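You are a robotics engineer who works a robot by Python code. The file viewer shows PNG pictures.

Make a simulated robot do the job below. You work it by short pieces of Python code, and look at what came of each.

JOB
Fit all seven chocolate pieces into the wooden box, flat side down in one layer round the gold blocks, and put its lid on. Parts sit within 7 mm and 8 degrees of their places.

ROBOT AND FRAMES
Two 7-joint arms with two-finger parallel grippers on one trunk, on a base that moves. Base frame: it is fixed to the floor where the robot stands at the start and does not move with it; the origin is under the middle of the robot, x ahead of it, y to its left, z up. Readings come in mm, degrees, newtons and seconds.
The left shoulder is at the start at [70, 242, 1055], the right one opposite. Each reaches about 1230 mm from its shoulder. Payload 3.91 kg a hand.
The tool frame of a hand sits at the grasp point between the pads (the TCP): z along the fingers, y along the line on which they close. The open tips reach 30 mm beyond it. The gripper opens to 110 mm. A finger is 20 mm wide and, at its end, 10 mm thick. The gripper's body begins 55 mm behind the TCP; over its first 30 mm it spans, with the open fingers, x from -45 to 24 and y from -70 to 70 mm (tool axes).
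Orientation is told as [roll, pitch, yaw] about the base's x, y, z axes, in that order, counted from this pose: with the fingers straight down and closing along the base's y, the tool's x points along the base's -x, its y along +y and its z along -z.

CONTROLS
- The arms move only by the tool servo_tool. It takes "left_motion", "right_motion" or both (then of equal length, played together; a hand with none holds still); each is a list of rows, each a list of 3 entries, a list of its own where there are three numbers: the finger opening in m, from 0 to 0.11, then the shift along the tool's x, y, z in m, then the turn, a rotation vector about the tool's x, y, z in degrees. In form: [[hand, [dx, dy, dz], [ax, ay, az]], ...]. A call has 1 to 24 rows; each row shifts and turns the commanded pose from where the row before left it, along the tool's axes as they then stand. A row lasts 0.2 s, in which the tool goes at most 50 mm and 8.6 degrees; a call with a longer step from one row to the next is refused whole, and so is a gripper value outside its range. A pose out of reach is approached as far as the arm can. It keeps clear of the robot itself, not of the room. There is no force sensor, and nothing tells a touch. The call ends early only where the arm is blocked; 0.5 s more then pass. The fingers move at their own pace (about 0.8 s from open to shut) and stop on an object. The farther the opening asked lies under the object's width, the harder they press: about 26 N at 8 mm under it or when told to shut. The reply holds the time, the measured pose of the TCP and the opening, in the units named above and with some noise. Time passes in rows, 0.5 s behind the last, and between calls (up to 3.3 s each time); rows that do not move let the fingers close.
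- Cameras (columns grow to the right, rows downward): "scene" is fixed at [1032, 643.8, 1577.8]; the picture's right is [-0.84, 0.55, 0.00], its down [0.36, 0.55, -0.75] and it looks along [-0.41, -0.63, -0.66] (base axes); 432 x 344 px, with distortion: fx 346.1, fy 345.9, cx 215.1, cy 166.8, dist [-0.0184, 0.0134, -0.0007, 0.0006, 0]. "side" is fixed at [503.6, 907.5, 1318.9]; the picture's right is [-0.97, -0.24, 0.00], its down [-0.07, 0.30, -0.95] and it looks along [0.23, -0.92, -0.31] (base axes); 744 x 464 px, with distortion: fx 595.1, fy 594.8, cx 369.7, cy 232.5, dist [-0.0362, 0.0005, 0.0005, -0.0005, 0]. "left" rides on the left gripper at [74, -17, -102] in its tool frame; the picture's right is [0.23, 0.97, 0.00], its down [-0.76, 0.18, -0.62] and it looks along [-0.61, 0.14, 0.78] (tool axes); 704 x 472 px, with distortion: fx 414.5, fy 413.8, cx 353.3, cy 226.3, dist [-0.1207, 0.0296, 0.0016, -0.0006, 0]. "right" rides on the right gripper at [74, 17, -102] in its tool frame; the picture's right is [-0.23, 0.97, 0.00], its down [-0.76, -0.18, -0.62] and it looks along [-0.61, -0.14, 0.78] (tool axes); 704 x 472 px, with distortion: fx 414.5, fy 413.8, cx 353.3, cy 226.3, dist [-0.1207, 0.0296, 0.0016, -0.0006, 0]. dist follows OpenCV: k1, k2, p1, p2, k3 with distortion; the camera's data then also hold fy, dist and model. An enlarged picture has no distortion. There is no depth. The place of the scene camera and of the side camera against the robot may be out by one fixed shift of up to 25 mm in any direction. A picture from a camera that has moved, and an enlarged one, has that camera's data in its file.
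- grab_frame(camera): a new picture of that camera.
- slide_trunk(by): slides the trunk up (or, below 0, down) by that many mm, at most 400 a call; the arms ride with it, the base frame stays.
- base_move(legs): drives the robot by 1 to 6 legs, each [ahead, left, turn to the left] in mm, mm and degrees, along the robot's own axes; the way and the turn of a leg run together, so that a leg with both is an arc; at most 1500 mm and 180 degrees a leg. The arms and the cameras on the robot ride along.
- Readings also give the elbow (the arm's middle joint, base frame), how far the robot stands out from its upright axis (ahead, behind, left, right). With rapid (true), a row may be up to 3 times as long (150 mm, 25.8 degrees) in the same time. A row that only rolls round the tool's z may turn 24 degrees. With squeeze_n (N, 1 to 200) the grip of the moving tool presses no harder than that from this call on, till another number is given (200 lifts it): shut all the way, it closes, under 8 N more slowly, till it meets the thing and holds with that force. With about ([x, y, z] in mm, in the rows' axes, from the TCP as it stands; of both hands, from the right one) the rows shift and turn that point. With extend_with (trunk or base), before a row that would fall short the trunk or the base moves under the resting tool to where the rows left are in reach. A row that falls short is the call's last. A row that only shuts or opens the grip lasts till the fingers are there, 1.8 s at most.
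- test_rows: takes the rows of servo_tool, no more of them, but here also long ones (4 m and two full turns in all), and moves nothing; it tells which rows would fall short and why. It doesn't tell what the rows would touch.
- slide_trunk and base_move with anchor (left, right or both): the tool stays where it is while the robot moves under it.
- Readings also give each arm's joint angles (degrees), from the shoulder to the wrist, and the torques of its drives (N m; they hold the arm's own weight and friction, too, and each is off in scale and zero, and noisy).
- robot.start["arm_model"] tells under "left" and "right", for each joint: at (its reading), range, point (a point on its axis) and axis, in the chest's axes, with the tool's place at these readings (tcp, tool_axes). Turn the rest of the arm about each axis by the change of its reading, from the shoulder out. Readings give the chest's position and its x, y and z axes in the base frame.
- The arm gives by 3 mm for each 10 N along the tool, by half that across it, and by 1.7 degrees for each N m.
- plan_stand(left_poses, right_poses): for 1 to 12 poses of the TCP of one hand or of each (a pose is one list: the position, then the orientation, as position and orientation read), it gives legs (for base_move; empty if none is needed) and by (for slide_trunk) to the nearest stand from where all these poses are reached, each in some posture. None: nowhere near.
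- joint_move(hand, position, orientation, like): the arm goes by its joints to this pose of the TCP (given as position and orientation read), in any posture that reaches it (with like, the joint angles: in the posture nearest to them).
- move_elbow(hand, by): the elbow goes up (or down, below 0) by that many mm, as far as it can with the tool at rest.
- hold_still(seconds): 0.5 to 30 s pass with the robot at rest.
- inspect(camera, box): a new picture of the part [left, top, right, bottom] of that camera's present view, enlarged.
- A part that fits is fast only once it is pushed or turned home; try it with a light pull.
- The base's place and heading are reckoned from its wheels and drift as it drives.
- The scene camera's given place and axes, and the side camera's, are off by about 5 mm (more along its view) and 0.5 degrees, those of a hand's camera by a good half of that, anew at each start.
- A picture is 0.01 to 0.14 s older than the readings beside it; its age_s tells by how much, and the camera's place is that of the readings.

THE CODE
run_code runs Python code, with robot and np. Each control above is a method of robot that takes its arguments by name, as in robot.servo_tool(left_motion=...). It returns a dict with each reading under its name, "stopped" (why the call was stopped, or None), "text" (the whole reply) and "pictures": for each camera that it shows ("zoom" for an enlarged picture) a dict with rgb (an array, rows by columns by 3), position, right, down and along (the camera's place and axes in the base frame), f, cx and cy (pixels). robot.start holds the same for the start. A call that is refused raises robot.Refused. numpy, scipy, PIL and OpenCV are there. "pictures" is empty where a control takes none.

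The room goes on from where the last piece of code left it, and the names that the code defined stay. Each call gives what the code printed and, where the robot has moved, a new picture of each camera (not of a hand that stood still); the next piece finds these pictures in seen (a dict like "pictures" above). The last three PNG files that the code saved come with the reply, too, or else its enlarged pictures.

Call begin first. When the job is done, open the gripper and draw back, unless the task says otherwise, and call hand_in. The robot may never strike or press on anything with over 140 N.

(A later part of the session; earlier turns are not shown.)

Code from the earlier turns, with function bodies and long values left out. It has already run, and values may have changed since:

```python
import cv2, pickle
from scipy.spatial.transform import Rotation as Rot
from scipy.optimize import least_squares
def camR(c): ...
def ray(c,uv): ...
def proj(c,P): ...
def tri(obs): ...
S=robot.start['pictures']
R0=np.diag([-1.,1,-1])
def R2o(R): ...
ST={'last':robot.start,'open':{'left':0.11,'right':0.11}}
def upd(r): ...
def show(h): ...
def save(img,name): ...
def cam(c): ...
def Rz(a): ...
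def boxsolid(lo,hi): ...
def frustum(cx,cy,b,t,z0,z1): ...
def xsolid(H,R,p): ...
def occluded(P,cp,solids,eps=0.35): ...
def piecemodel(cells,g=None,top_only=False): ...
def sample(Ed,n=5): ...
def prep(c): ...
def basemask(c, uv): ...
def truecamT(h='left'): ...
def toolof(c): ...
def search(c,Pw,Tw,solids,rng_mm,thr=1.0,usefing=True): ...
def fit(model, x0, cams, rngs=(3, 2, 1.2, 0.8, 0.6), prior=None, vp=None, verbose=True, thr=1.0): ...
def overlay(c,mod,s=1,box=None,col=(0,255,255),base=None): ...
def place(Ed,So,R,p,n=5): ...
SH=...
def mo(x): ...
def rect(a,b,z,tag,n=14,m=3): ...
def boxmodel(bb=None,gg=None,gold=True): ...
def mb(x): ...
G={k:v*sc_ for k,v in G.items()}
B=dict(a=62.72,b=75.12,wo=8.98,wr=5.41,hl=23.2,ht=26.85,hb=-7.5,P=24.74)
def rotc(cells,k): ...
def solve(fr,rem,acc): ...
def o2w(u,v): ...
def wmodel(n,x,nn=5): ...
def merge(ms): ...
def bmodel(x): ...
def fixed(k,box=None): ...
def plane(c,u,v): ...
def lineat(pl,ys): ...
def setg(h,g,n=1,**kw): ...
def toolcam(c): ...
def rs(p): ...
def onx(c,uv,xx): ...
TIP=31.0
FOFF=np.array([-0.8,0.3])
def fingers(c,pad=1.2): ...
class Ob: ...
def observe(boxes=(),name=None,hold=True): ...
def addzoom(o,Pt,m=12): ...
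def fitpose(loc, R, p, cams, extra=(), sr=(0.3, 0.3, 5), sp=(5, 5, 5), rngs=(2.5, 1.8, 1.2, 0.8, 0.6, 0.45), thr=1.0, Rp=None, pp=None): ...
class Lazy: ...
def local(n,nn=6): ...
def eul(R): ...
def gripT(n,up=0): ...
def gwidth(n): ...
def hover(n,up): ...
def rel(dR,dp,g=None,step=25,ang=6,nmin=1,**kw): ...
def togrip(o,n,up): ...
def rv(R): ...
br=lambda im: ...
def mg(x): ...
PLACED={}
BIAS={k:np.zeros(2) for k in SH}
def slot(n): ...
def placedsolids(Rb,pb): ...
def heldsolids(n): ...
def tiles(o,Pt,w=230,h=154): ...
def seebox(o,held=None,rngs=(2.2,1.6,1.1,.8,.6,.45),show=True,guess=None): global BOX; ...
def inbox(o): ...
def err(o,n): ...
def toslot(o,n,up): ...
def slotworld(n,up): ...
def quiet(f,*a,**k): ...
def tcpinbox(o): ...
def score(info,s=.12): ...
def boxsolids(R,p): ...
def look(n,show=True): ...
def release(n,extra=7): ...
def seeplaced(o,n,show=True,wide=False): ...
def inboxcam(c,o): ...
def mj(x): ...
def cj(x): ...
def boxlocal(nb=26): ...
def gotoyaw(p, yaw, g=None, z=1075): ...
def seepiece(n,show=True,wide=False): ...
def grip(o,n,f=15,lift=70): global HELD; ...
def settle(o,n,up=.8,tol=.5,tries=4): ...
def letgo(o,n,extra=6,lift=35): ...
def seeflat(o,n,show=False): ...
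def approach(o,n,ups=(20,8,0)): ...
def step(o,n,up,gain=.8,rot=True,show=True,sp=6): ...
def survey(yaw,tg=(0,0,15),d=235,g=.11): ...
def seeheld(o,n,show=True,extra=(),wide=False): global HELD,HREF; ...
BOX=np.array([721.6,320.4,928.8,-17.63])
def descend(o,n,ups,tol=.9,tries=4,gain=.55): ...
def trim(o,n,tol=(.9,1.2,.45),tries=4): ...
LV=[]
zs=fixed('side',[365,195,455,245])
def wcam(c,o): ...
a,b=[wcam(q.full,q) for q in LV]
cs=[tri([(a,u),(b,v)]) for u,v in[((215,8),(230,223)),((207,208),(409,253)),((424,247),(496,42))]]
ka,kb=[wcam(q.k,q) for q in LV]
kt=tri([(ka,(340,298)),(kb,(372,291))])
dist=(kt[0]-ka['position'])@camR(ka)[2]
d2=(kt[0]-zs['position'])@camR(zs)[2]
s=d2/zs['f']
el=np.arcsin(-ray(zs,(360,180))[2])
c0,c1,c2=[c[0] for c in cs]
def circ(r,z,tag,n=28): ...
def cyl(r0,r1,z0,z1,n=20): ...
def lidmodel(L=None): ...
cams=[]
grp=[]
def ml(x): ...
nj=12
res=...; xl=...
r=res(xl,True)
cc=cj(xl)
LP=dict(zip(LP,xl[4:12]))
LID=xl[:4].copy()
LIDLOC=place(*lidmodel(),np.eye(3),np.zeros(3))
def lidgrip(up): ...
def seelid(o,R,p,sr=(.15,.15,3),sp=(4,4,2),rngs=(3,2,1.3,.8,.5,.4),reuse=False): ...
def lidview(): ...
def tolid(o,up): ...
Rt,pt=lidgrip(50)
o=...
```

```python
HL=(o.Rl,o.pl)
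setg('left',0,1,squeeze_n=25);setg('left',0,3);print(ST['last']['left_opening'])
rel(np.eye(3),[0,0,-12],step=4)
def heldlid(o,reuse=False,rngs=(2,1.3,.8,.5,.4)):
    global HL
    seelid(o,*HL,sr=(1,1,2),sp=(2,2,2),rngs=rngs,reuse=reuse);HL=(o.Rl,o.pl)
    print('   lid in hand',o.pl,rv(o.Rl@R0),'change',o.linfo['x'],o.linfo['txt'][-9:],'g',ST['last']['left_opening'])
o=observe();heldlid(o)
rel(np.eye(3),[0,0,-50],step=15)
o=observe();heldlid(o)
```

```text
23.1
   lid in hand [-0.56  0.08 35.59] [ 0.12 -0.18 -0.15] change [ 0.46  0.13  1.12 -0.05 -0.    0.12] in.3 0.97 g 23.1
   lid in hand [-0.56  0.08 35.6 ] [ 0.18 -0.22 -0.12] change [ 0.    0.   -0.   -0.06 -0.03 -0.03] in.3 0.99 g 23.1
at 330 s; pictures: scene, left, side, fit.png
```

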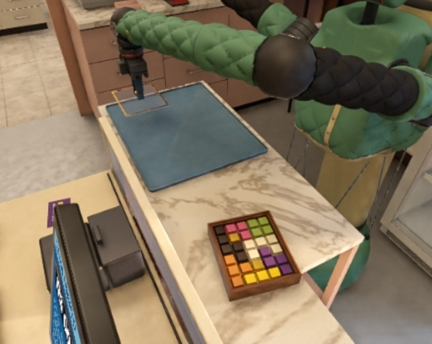

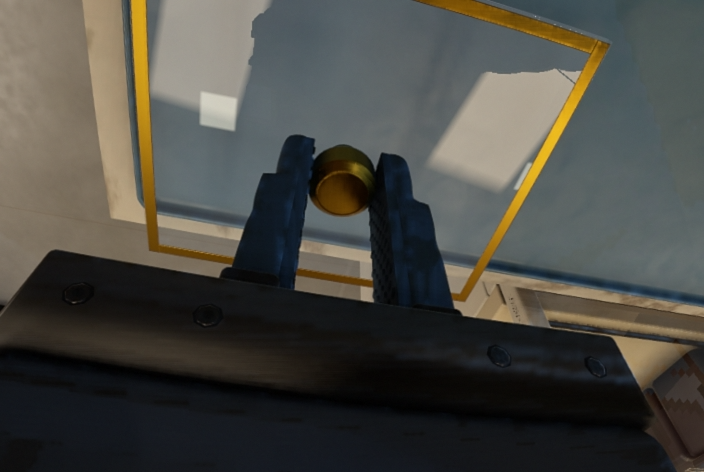

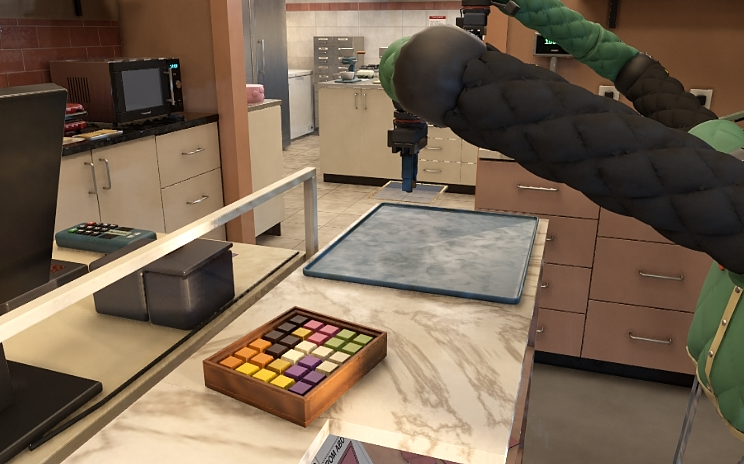

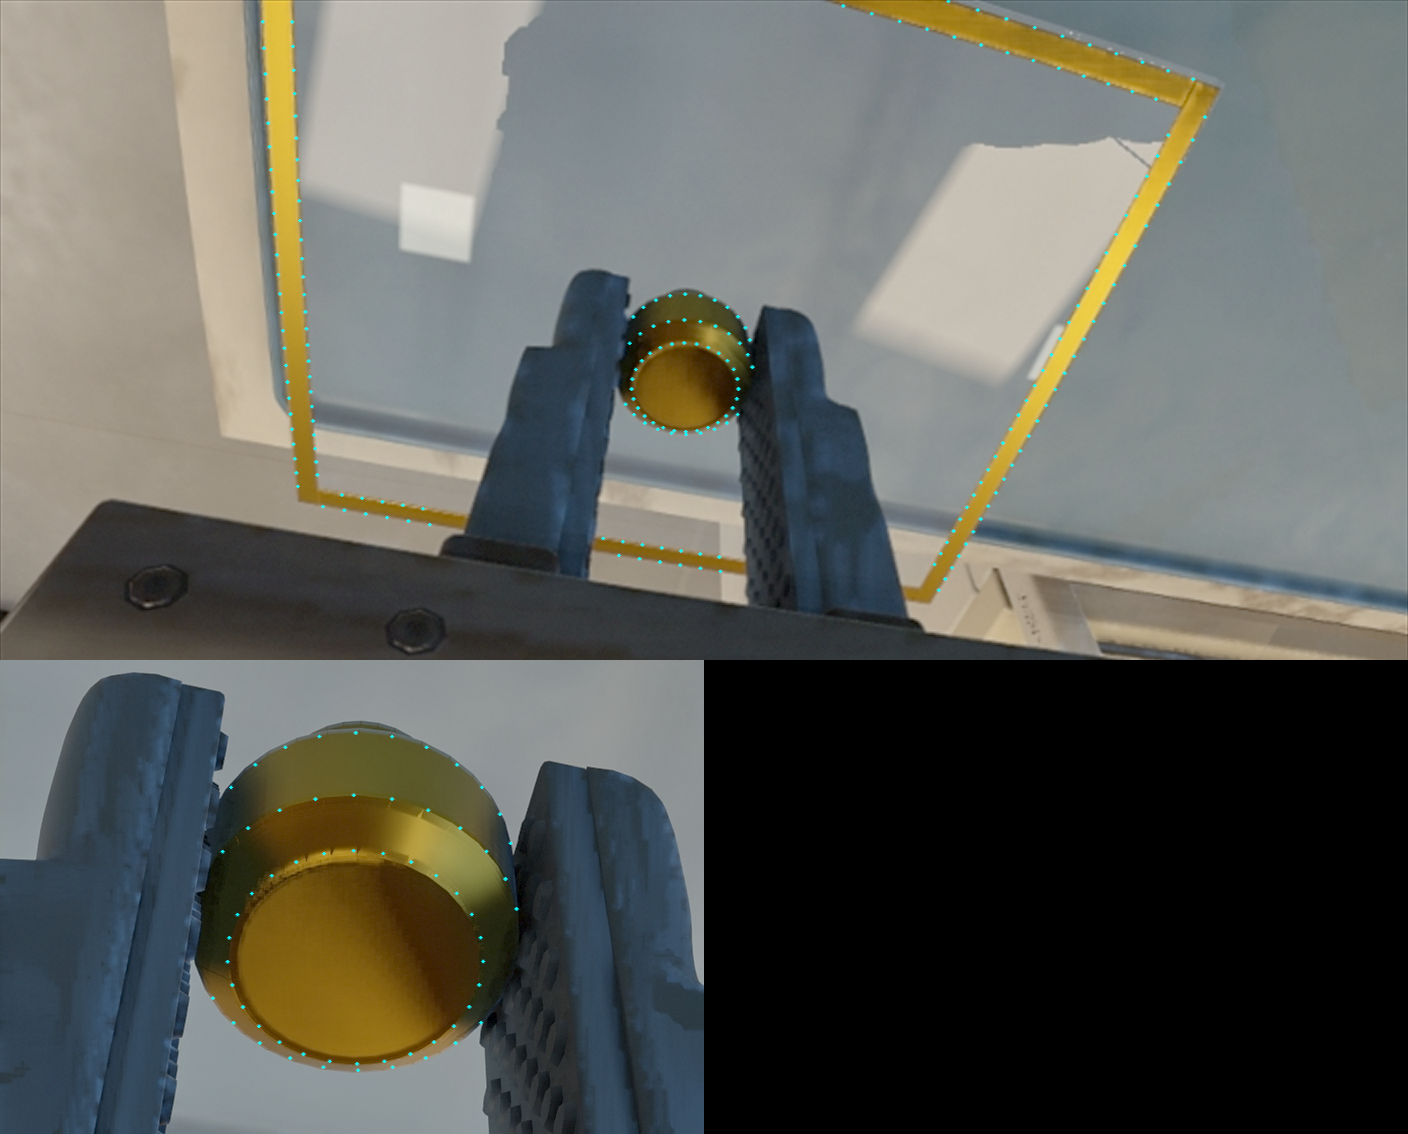

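```python
ZL=B['hl']+4.3
def frame_solids(R,p,m=1.6):
    a,b,f=LP['a'],LP['b'],LP['fw'];So=[]
    for s in(1,-1):
        q=np.array([(a-f-.8,-b-m,-4.8),(a+m,b+m,.8)]);q[:,0]*=s;So.append(boxsolid(q.min(0),q.max(0)))
        q=np.array([(-a-m,b-f-.8,-4.8),(a+m,b+m,.8)]);q[:,1]*=s;So.append(boxsolid(q.min(0),q.max(0)))
    So.append(cyl(13,13,-1,25))
    return [xsolid(H,R,p) for H in So]
def fulllocal():
    ms=[boxlocal()]
    for k,(R,p) in PLACED.items():
        Ed,So=piecemodel(SH[k]);ms.append(place([e for e in Ed if e[2]=='top'],So,R,p,3))
    return merge(ms)
FULL=fulllocal()
def lidlook(guess=None,held=True):
    global HL
    o=observe();Rr,pr=o.R.T@Rz(BOX[3]),o.R.T@(BOX[:3]-o.p)
    o.t=tiles(o,np.vstack([FULL[0]@Rr.T+pr,LIDLOC[0]@HL[0].T+HL[1]]),260,170)
    heldlid(o,True,rngs=(1,.7,.5,.4))
    ex=frame_solids(*HL);c=[]
    starts=[(Rr,pr,(2.5,1.7,1.1,.7,.5))]+([(*guess,(1.3,.9,.6,.5))] if guess else [])
    for R,p,rg in starts: c.append(fitpose(FULL,R,p,o.t,extra=ex,sr=(.15,.15,1),sp=(3,3,2),rngs=rg,Rp=Rr,pp=pr))
    o.Rb,o.pb,o.binfo=max(c,key=lambda q:score(q[2]))
    R,p=o.Rb.T@HL[0],o.Rb.T@(HL[1]-o.pb)-[0,0,ZL];o.e=p;o.a=rv(R)
    cs=np.array([[s*66.4,t*78.8,0] for s in(1,-1) for t in(1,-1)]);o.d=cs@R.T+p-cs
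    print('   box',o.p+o.R@o.pb,eul(o.R@o.Rb),o.binfo['txt'][-9:],sum(o.binfo['n']))
    print('lid off',p,'rot',o.a,'worst xy',np.abs(o.d[:,:2]).max().round(2),'corner z',o.d[:,2])
    save(br(overlay(o.full,merge([o.binfo['mod'],o.linfo['mod']]),2,(60,0,680,330))),'fit.png')
    return o
def lidstep(o,up,gain=.6,rot=True,sp=6):
    a=-o.a*np.where(np.abs(o.a)>[.3,.3,.2],.85,0)*rot
    dR=o.Rb@Rot.from_rotvec(np.radians(a)).as_matrix()@o.Rb.T
    w=np.r_[-o.e[:2]*gain,up-o.e[2]];c=HL[1];dp=o.Rb@w-(dR@c-c)
    print('-> up',up,'move',w,a);rel(dR,dp,step=sp)
    return lidlook((dR.T@o.Rb,dR.T@(o.pb-dp)))
BOX=np.array([721.6,320.2,928.8,-17.6])
Rt=Rz(BOX[3])@HL[0].T;p=BOX[:3]+[0,0,ZL+30]-Rt@HL[1];print(p,R2o(Rt))
gotoyaw(p,R2o(Rt)[2],z=1050)
o=lidlook()
```

```text
[ 721.13  320.15 1021.6 ] [  0.18   0.22 -17.72]
left t 335.2 p [723.0, 319.1, 1014.9] o [-0.4, -0.1, -17.9] g 23.1 q [115.7, 57.4, -105.4, 108.8, 105.0, -91.2, 31.9] elb [364.6, 676.7, 1186.4]
   lid in hand [-0.56  0.11 35.55] [ 0.1  -0.28 -0.11] change [-0.01  0.03  0.05  0.08 -0.07 -0.01] in.3 1.00 g 23.1
   box [721.87 320.95 928.92] [  0.13  -0.05 -17.56] in.3 0.88 468
lid off [ 1.76 -1.16 24.14] rot [-0.71 -0.34 -0.25] worst xy 2.1 corner z [23.56 25.52 22.76 24.72]
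at 336 s; pictures: scene, left, side, fit.png
```

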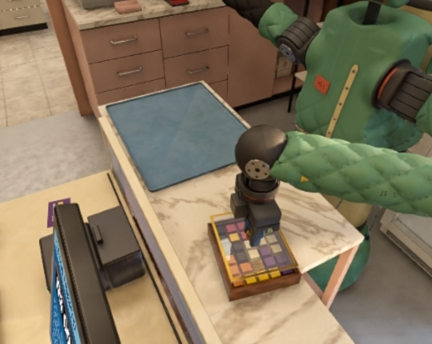

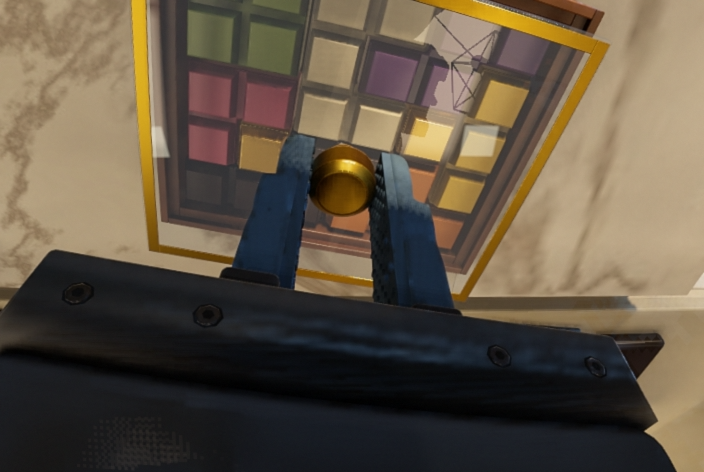

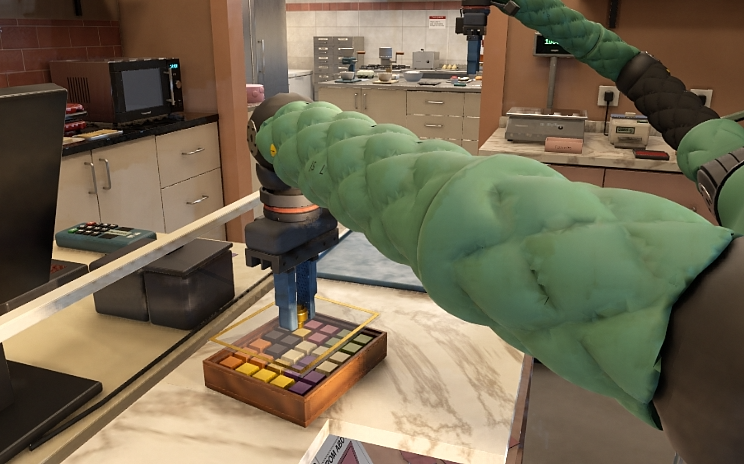

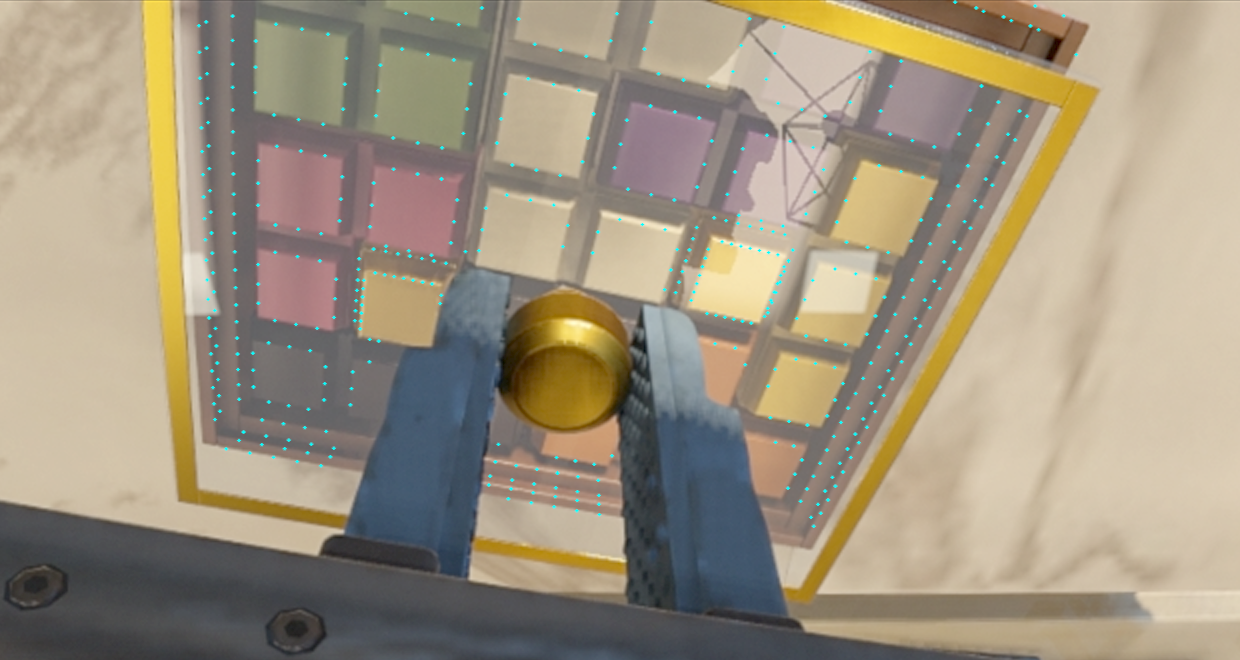

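```python
o=lidstep(o,13,.9);o=lidstep(o,8.5,.6);o=lidstep(o,5.5,.55)
zs=fixed('side',[195,295,395,430]);save(zs['rgb'],'m1.png')
```

```text
-> up 13 move [ -1.58   1.04 -11.14] [0.61 0.29 0.21]
   lid in hand [-0.6   0.11 35.54] [-0.01 -0.44  0.03] change [ 0.05  0.    0.01  0.11 -0.16 -0.14] in.3 1.00 g 23.1
   box [722.16 320.2  929.37] [  0.08  -0.05 -17.51] in.3 0.83 428
lid off [-0.81  1.5  13.29] rot [ 0.05 -0.47  0.09] worst xy 1.6 corner z [13.9  13.76 12.82 12.68]
-> up 8.5 move [ 0.49 -0.9  -4.79] [-0.   0.4 -0. ]
   lid in hand [-0.6   0.1  35.59] [ 0.04 -0.37  0.06] change [-0.   -0.01 -0.05 -0.05  0.07 -0.02] in.3 1.00 g 23.1
   box [721.89 319.77 929.56] [  0.08  -0.08 -17.51] in.3 0.85 395
lid off [-0.81 -0.58  8.73] rot [0.2  0.1  0.07] worst xy 0.91 corner z [8.89 8.34 9.12 8.57]
-> up 5.5 move [ 0.45  0.32 -3.23] [-0. -0. -0.]
   lid in hand [-0.63  0.1  35.67] [ 0.11 -0.34  0.04] change [ 0.03  0.01 -0.08 -0.07  0.03  0.02] in.3 1.00 g 23.1
   box [722.53 320.88 929.31] [  0.15  -0.07 -17.44] in.3 0.84 413
lid off [-0.17  0.06  6.08] rot [0.06 0.14 0.03] worst xy 0.21 corner z [6.   5.83 6.33 6.16]
at 339 s; pictures: scene, left, side, fit.png, m1.png
```

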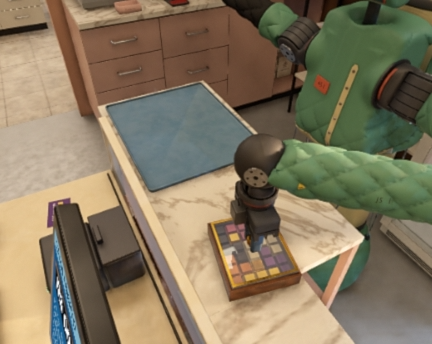

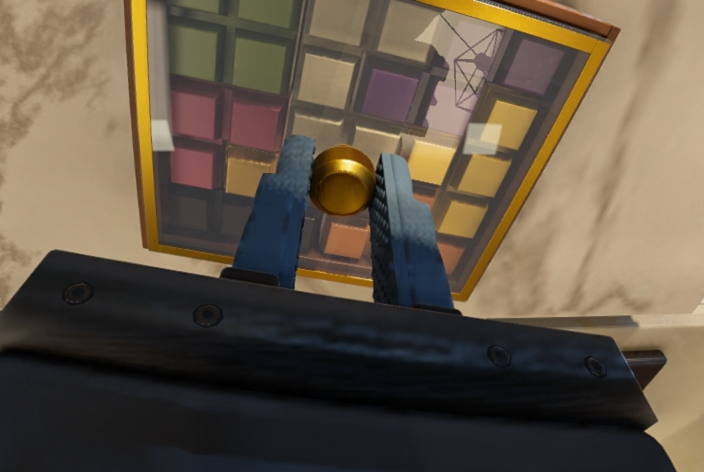

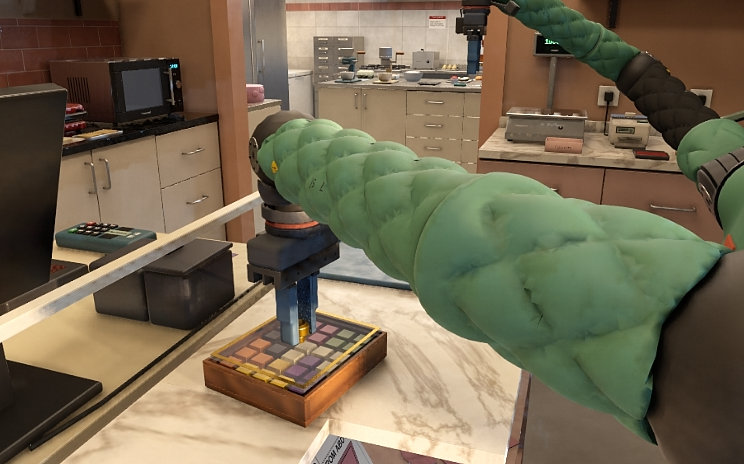

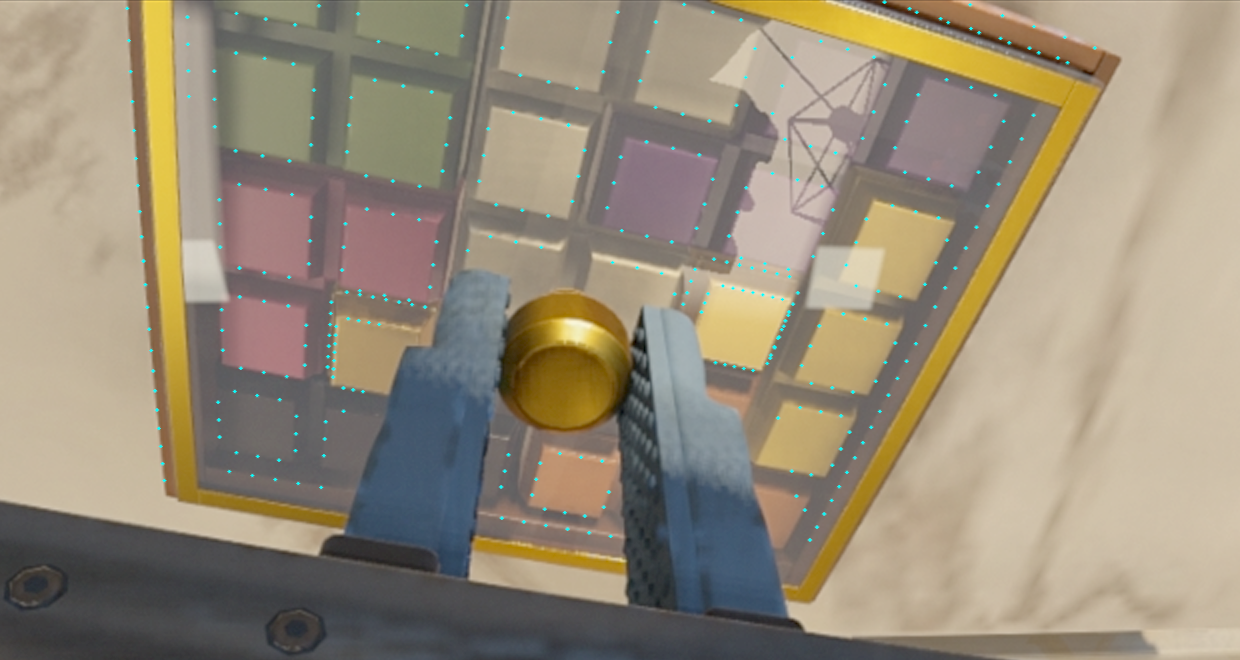

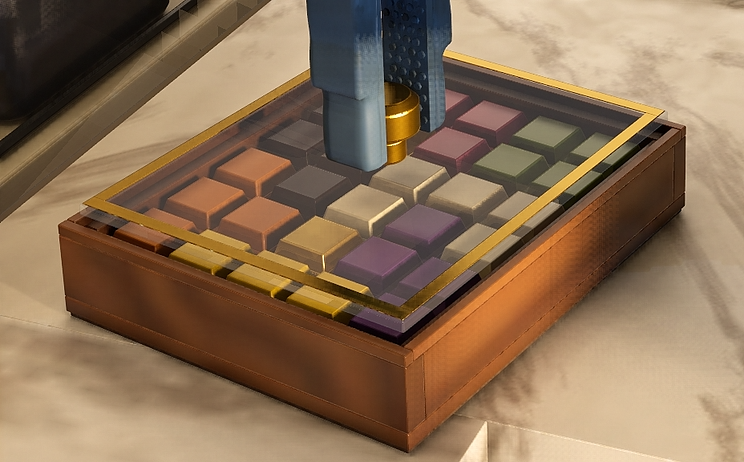

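```python
o=lidstep(o,2.2,.55,rot=False)
if o.e[2]<3.1 and np.abs(o.linfo['x']).max()<.6: o=lidstep(o,0,.55,rot=False)
zs=fixed('side',[195,295,395,430]);save(zs['rgb'],'m1.png')
```

```text
-> up 2.2 move [ 0.09 -0.03 -3.88] [-0. -0. -0.]
   lid in hand [-0.6   0.08 35.65] [ 0.12 -0.29  0.06] change [-0.03 -0.03  0.02 -0.02  0.06 -0.02] in.3 0.99 g 23.1
   box [722.03 319.94 928.92] [  0.08  -0.07 -17.55] in.3 0.87 450
lid off [0.41 0.72 2.68] rot [0.13 0.17 0.05] worst xy 0.77 corner z [2.65 2.31 3.05 2.7 ]
-> up 0 move [-0.23 -0.4  -2.68] [-0. -0. -0.]
   lid in hand [-0.61  0.08 35.63] [ 0.07 -0.38  0.06] change [ 0.01  0.    0.02  0.05 -0.09  0.01] in.3 0.99 g 23.1
   box [722.29 320.24 928.54] [  0.02  -0.04 -17.54] in.3 0.92 458
lid off [ 0.05 -0.62 -0.06] rot [0.21 0.03 0.03] worst xy 0.66 corner z [ 0.19 -0.37  0.26 -0.31]
at 341 s; pictures: scene, left, side, fit.png, m1.png
```

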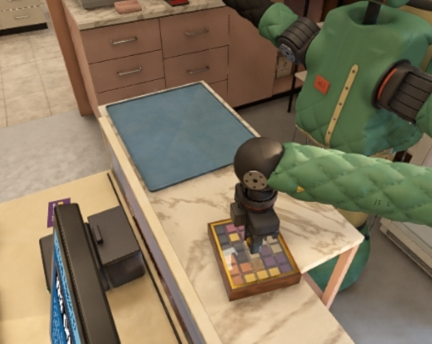

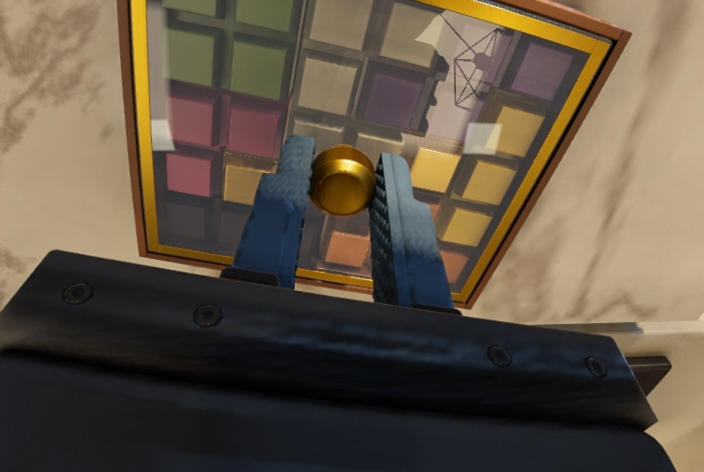

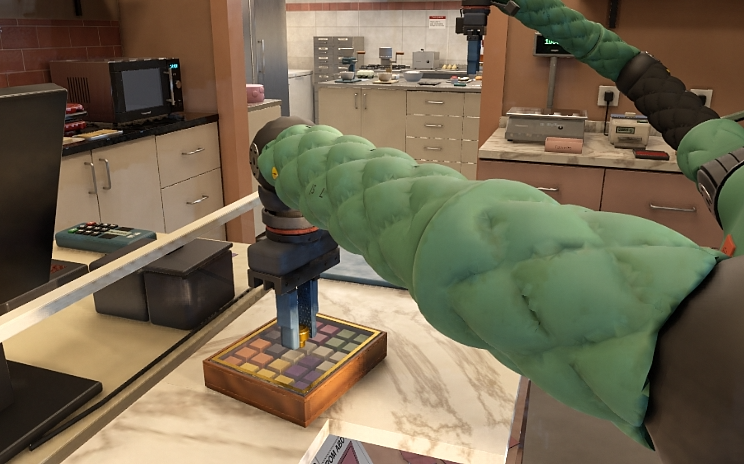

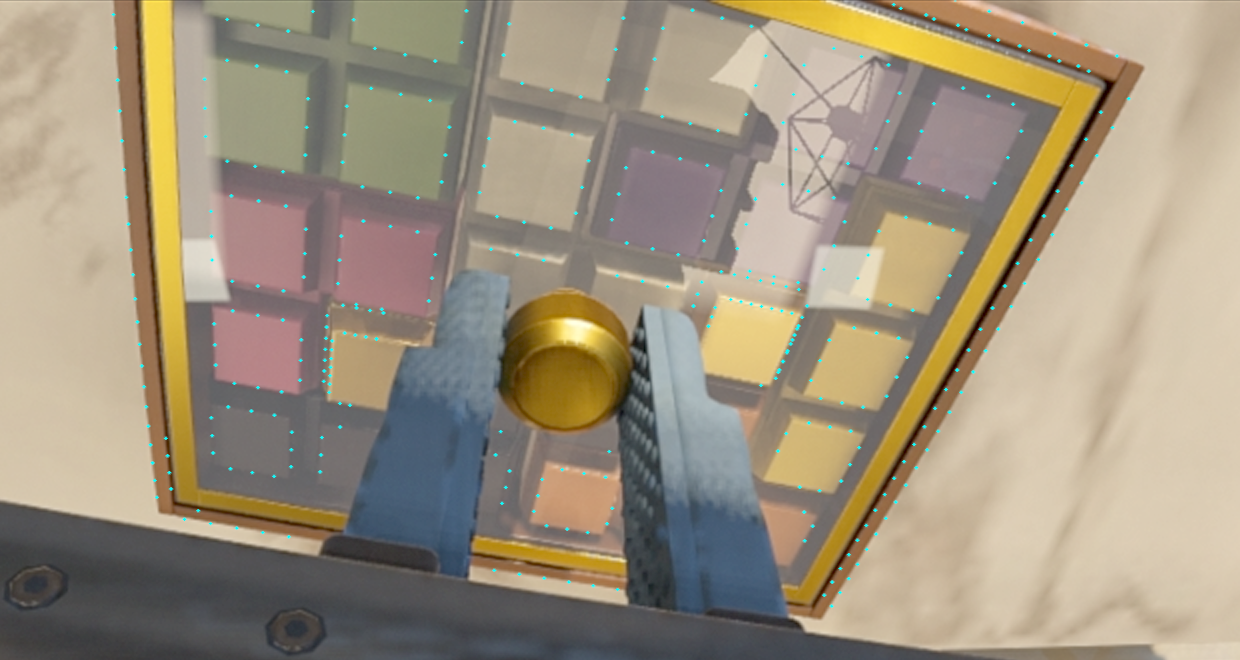

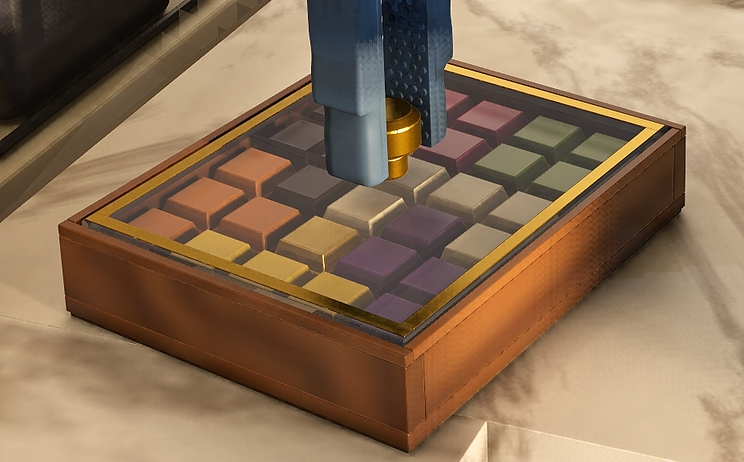

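```python
rel(np.eye(3),[0,0,3.5],step=1.5);o=lidlook((o.Rb,o.pb))
rel(np.eye(3),[0,0,-2],step=1.5)
setg('left',.05,2);rel(np.eye(3),[0,0,-45],step=10)
setg('left',.11,1)
HL=(HL[0],HL[1]+[0,0,44.5])
o=observe();HL=(o.R.T@Rz(BOX[3]),o.R.T@(BOX[:3]+[0,0,ZL]-o.p));seelid(o,*HL);HL=(o.Rl,o.pl)
o=lidlook()
zs=fixed('side',[195,295,395,430]);save(zs['rgb'],'m1.png')
```

```text
lid in hand [-0.64  0.07 35.63] [ 0.15 -0.44  0.07] change [ 0.02 -0.01 -0.   -0.08 -0.06 -0.01] in.3 1.00 g 23.1
   box [722.75 320.58 928.24] [  0.04  -0.05 -17.5 ] in.3 0.93 468
lid off [ 0.11 -0.14 -0.48] rot [-0.03 -0.06  0.02] worst xy 0.16 corner z [-0.44 -0.37 -0.59 -0.52]
   lid in hand [-1.79 -1.47 77.95] [ 0.24 -0.38 -0.  ] change [-0.    0.03 -0.01 -0.   -0.01  0.  ] in.3 0.98 g 109.9
   box [722.   320.81 929.05] [  0.11  -0.14 -17.57] in.3 0.86 499
lid off [ 0.72 -0.5  -0.49] rot [-0.07  0.12  0.08] worst xy 0.84 corner z [-0.73 -0.53 -0.45 -0.26]
at 348 s; pictures: scene, left, side, fit.png, m1.png
```

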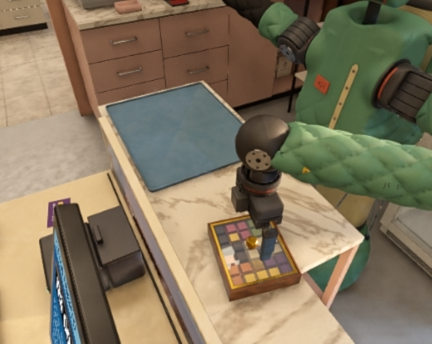

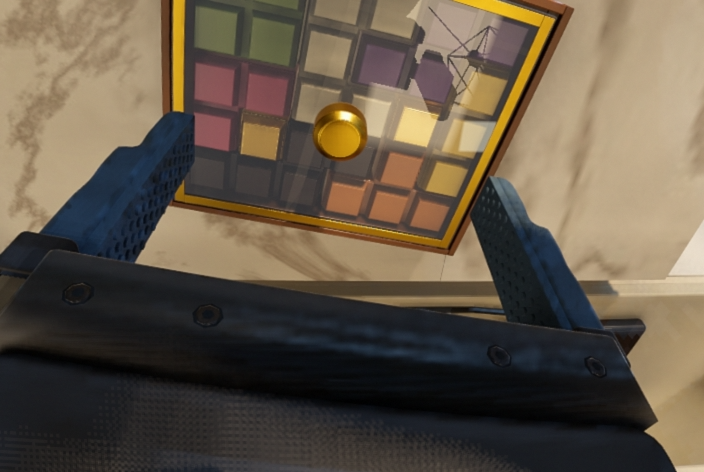

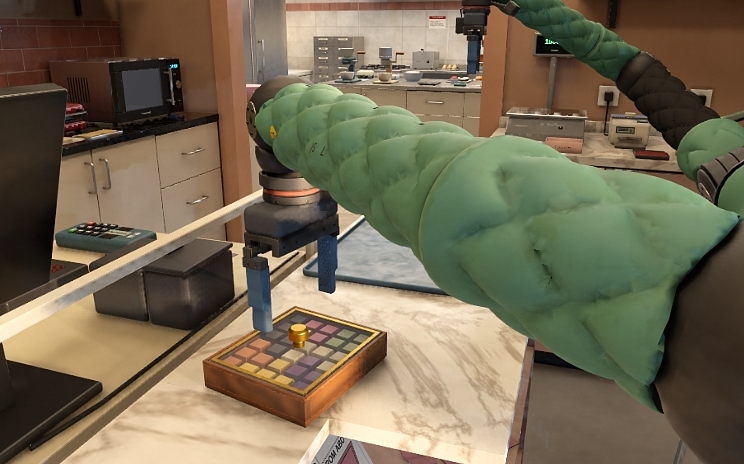

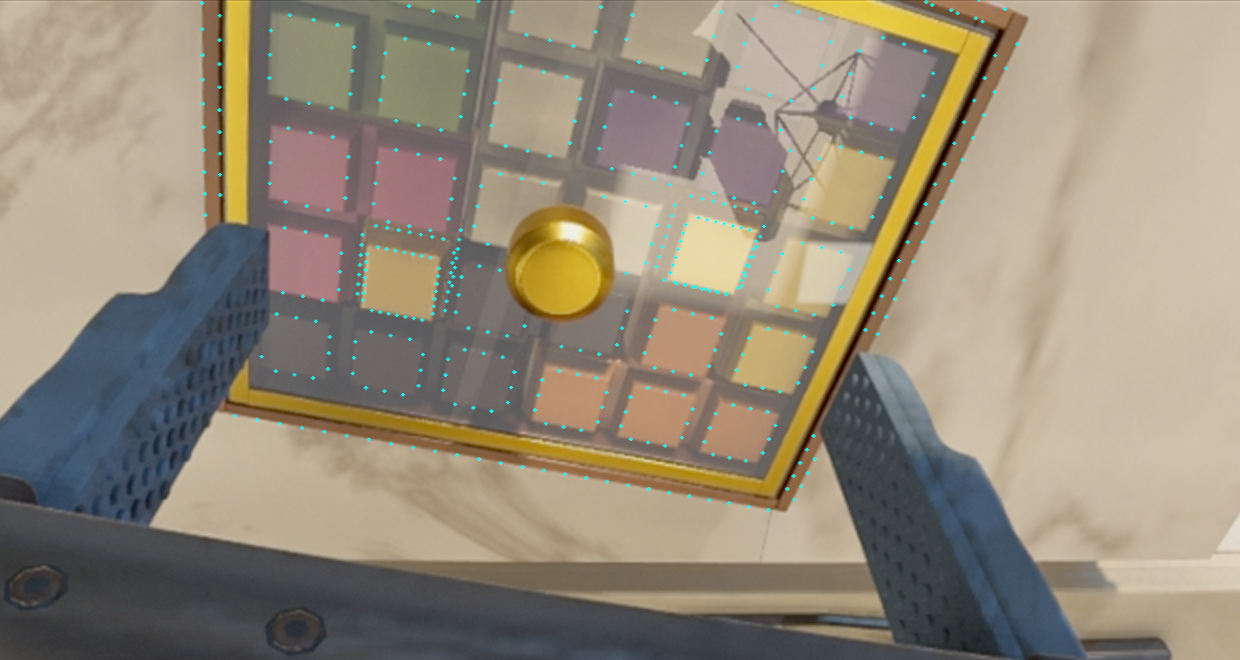

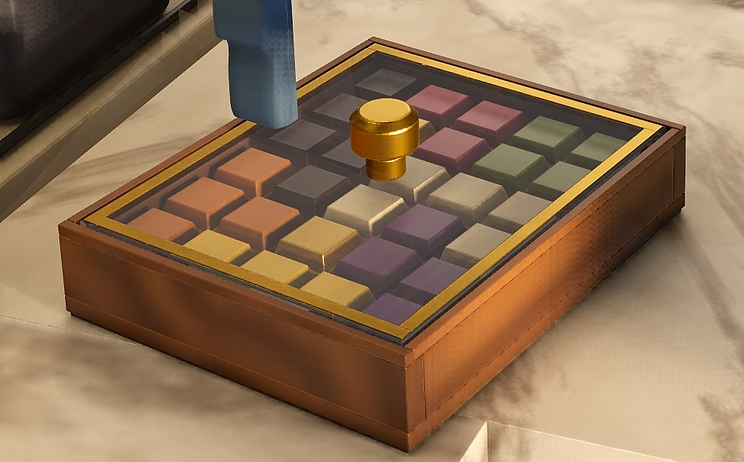

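```python
gotoyaw(np.array([610,390,1170.]),0,g=.11,z=1100)
upd(robot.hold_still(seconds=2))
a=robot.grab_frame(camera='scene')['pictures']['scene']['rgb'];b=robot.grab_frame(camera='side')['pictures']['side']['rgb']
save(cv2.resize(np.hstack([S['scene']['rgb'],a]),None,fx=1.7,fy=1.7,interpolation=cv2.INTER_CUBIC),'m.png')
save(np.hstack([S['side']['rgb'],b]),'m2.png')
save(fixed('side',[195,295,395,430])['rgb'],'m1.png');show('left');show('right')
```

```text
left t 349.6 p [608.8, 391.3, 1170.1] o [0.0, -0.1, -0.4] g 109.9 q [129.6, 66.9, -101.2, 113.6, 114.3, -106.6, 48.4] elb [266.5, 727.0, 1201.4]
left t 351.6 p [608.9, 391.5, 1170.1] o [0.1, 0.0, -0.4] g 109.9 q [129.7, 66.9, -101.2, 113.6, 114.4, -106.8, 48.3] elb [266.5, 727.0, 1201.4]
right t 351.6 p [595.8, -562.8, 1251.9] o [0.0, 0.0, 0.0] g 110.1 q [150.3, 72.1, -118.4, 100.4, -67.2, 115.7, -151.0] elb [182.2, -747.9, 1216.9]
at 352 s; pictures: scene, left, side, m.png, m2.png, m1.png
```

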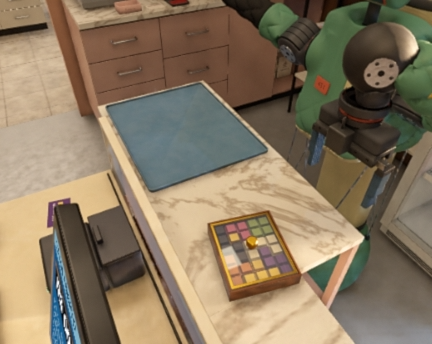

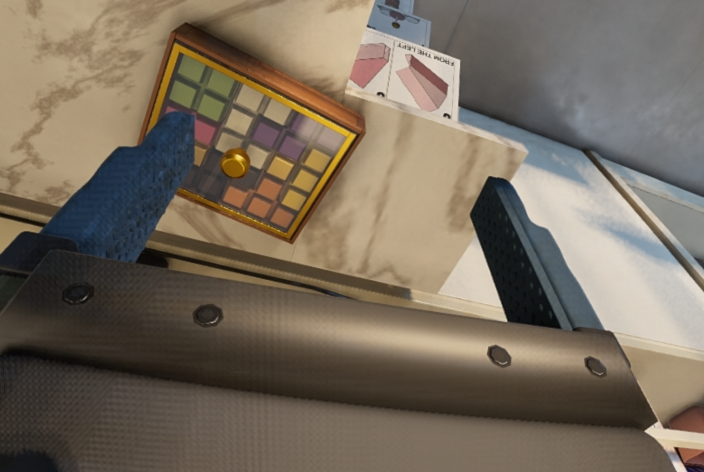

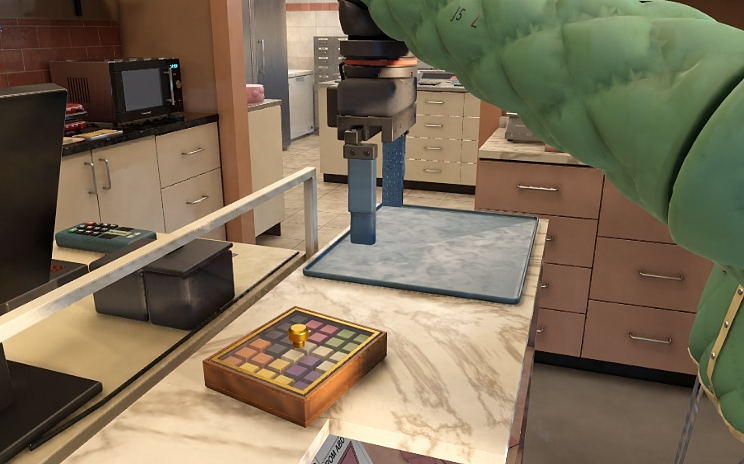

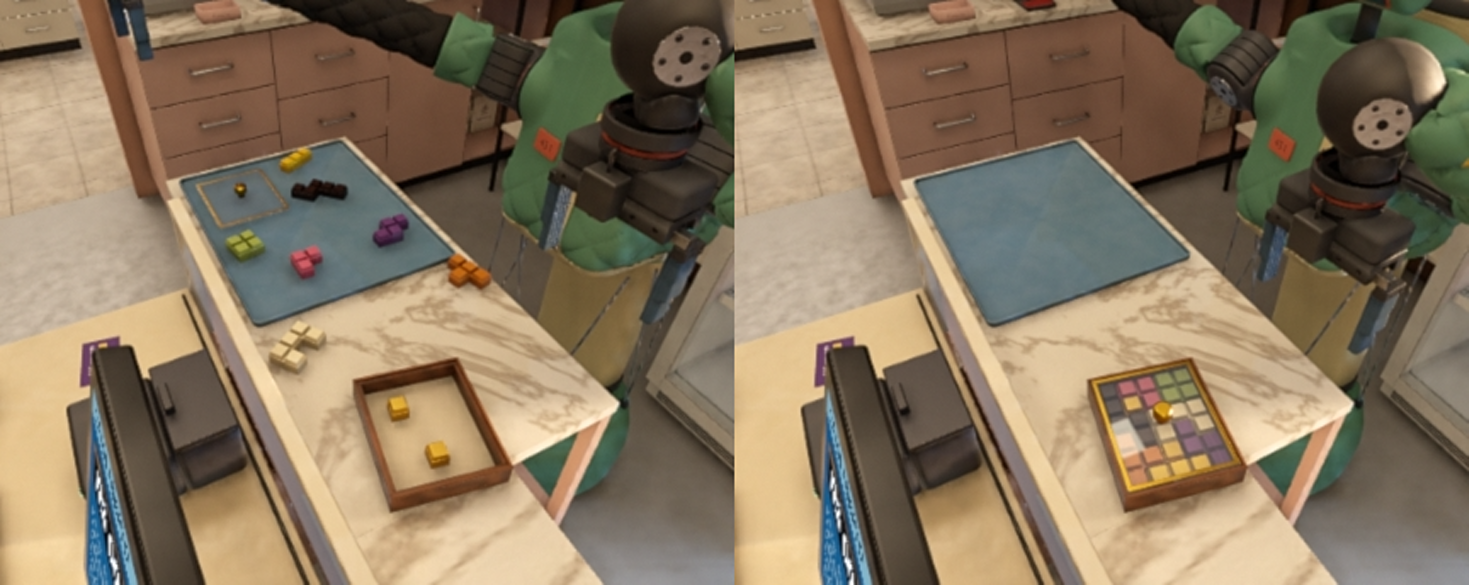

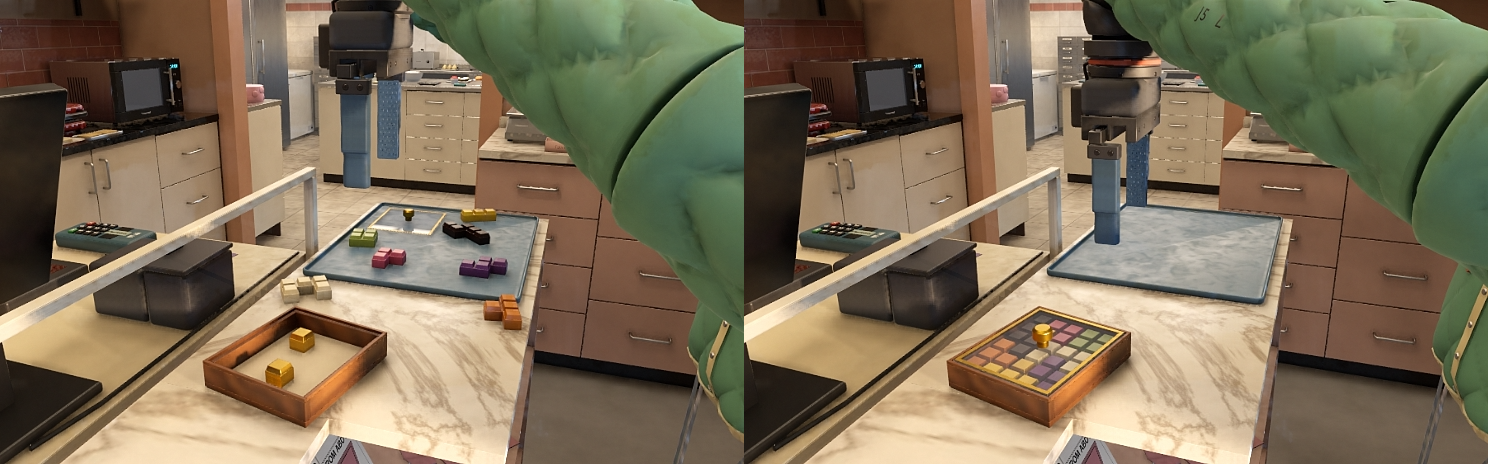

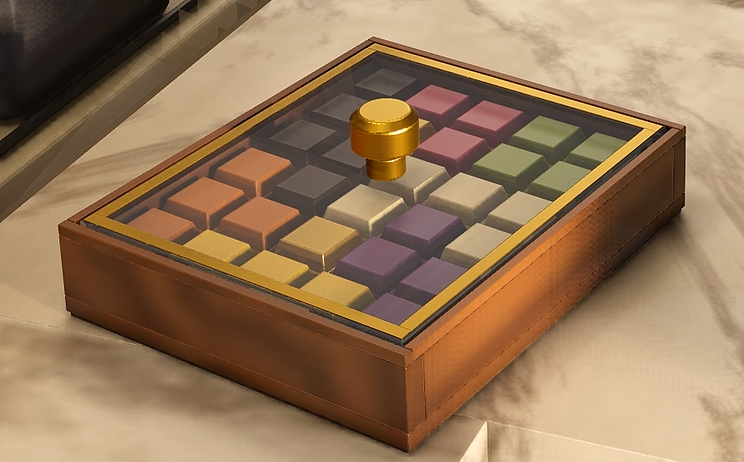

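Request:
hand_in()

```text
Handed in.
```

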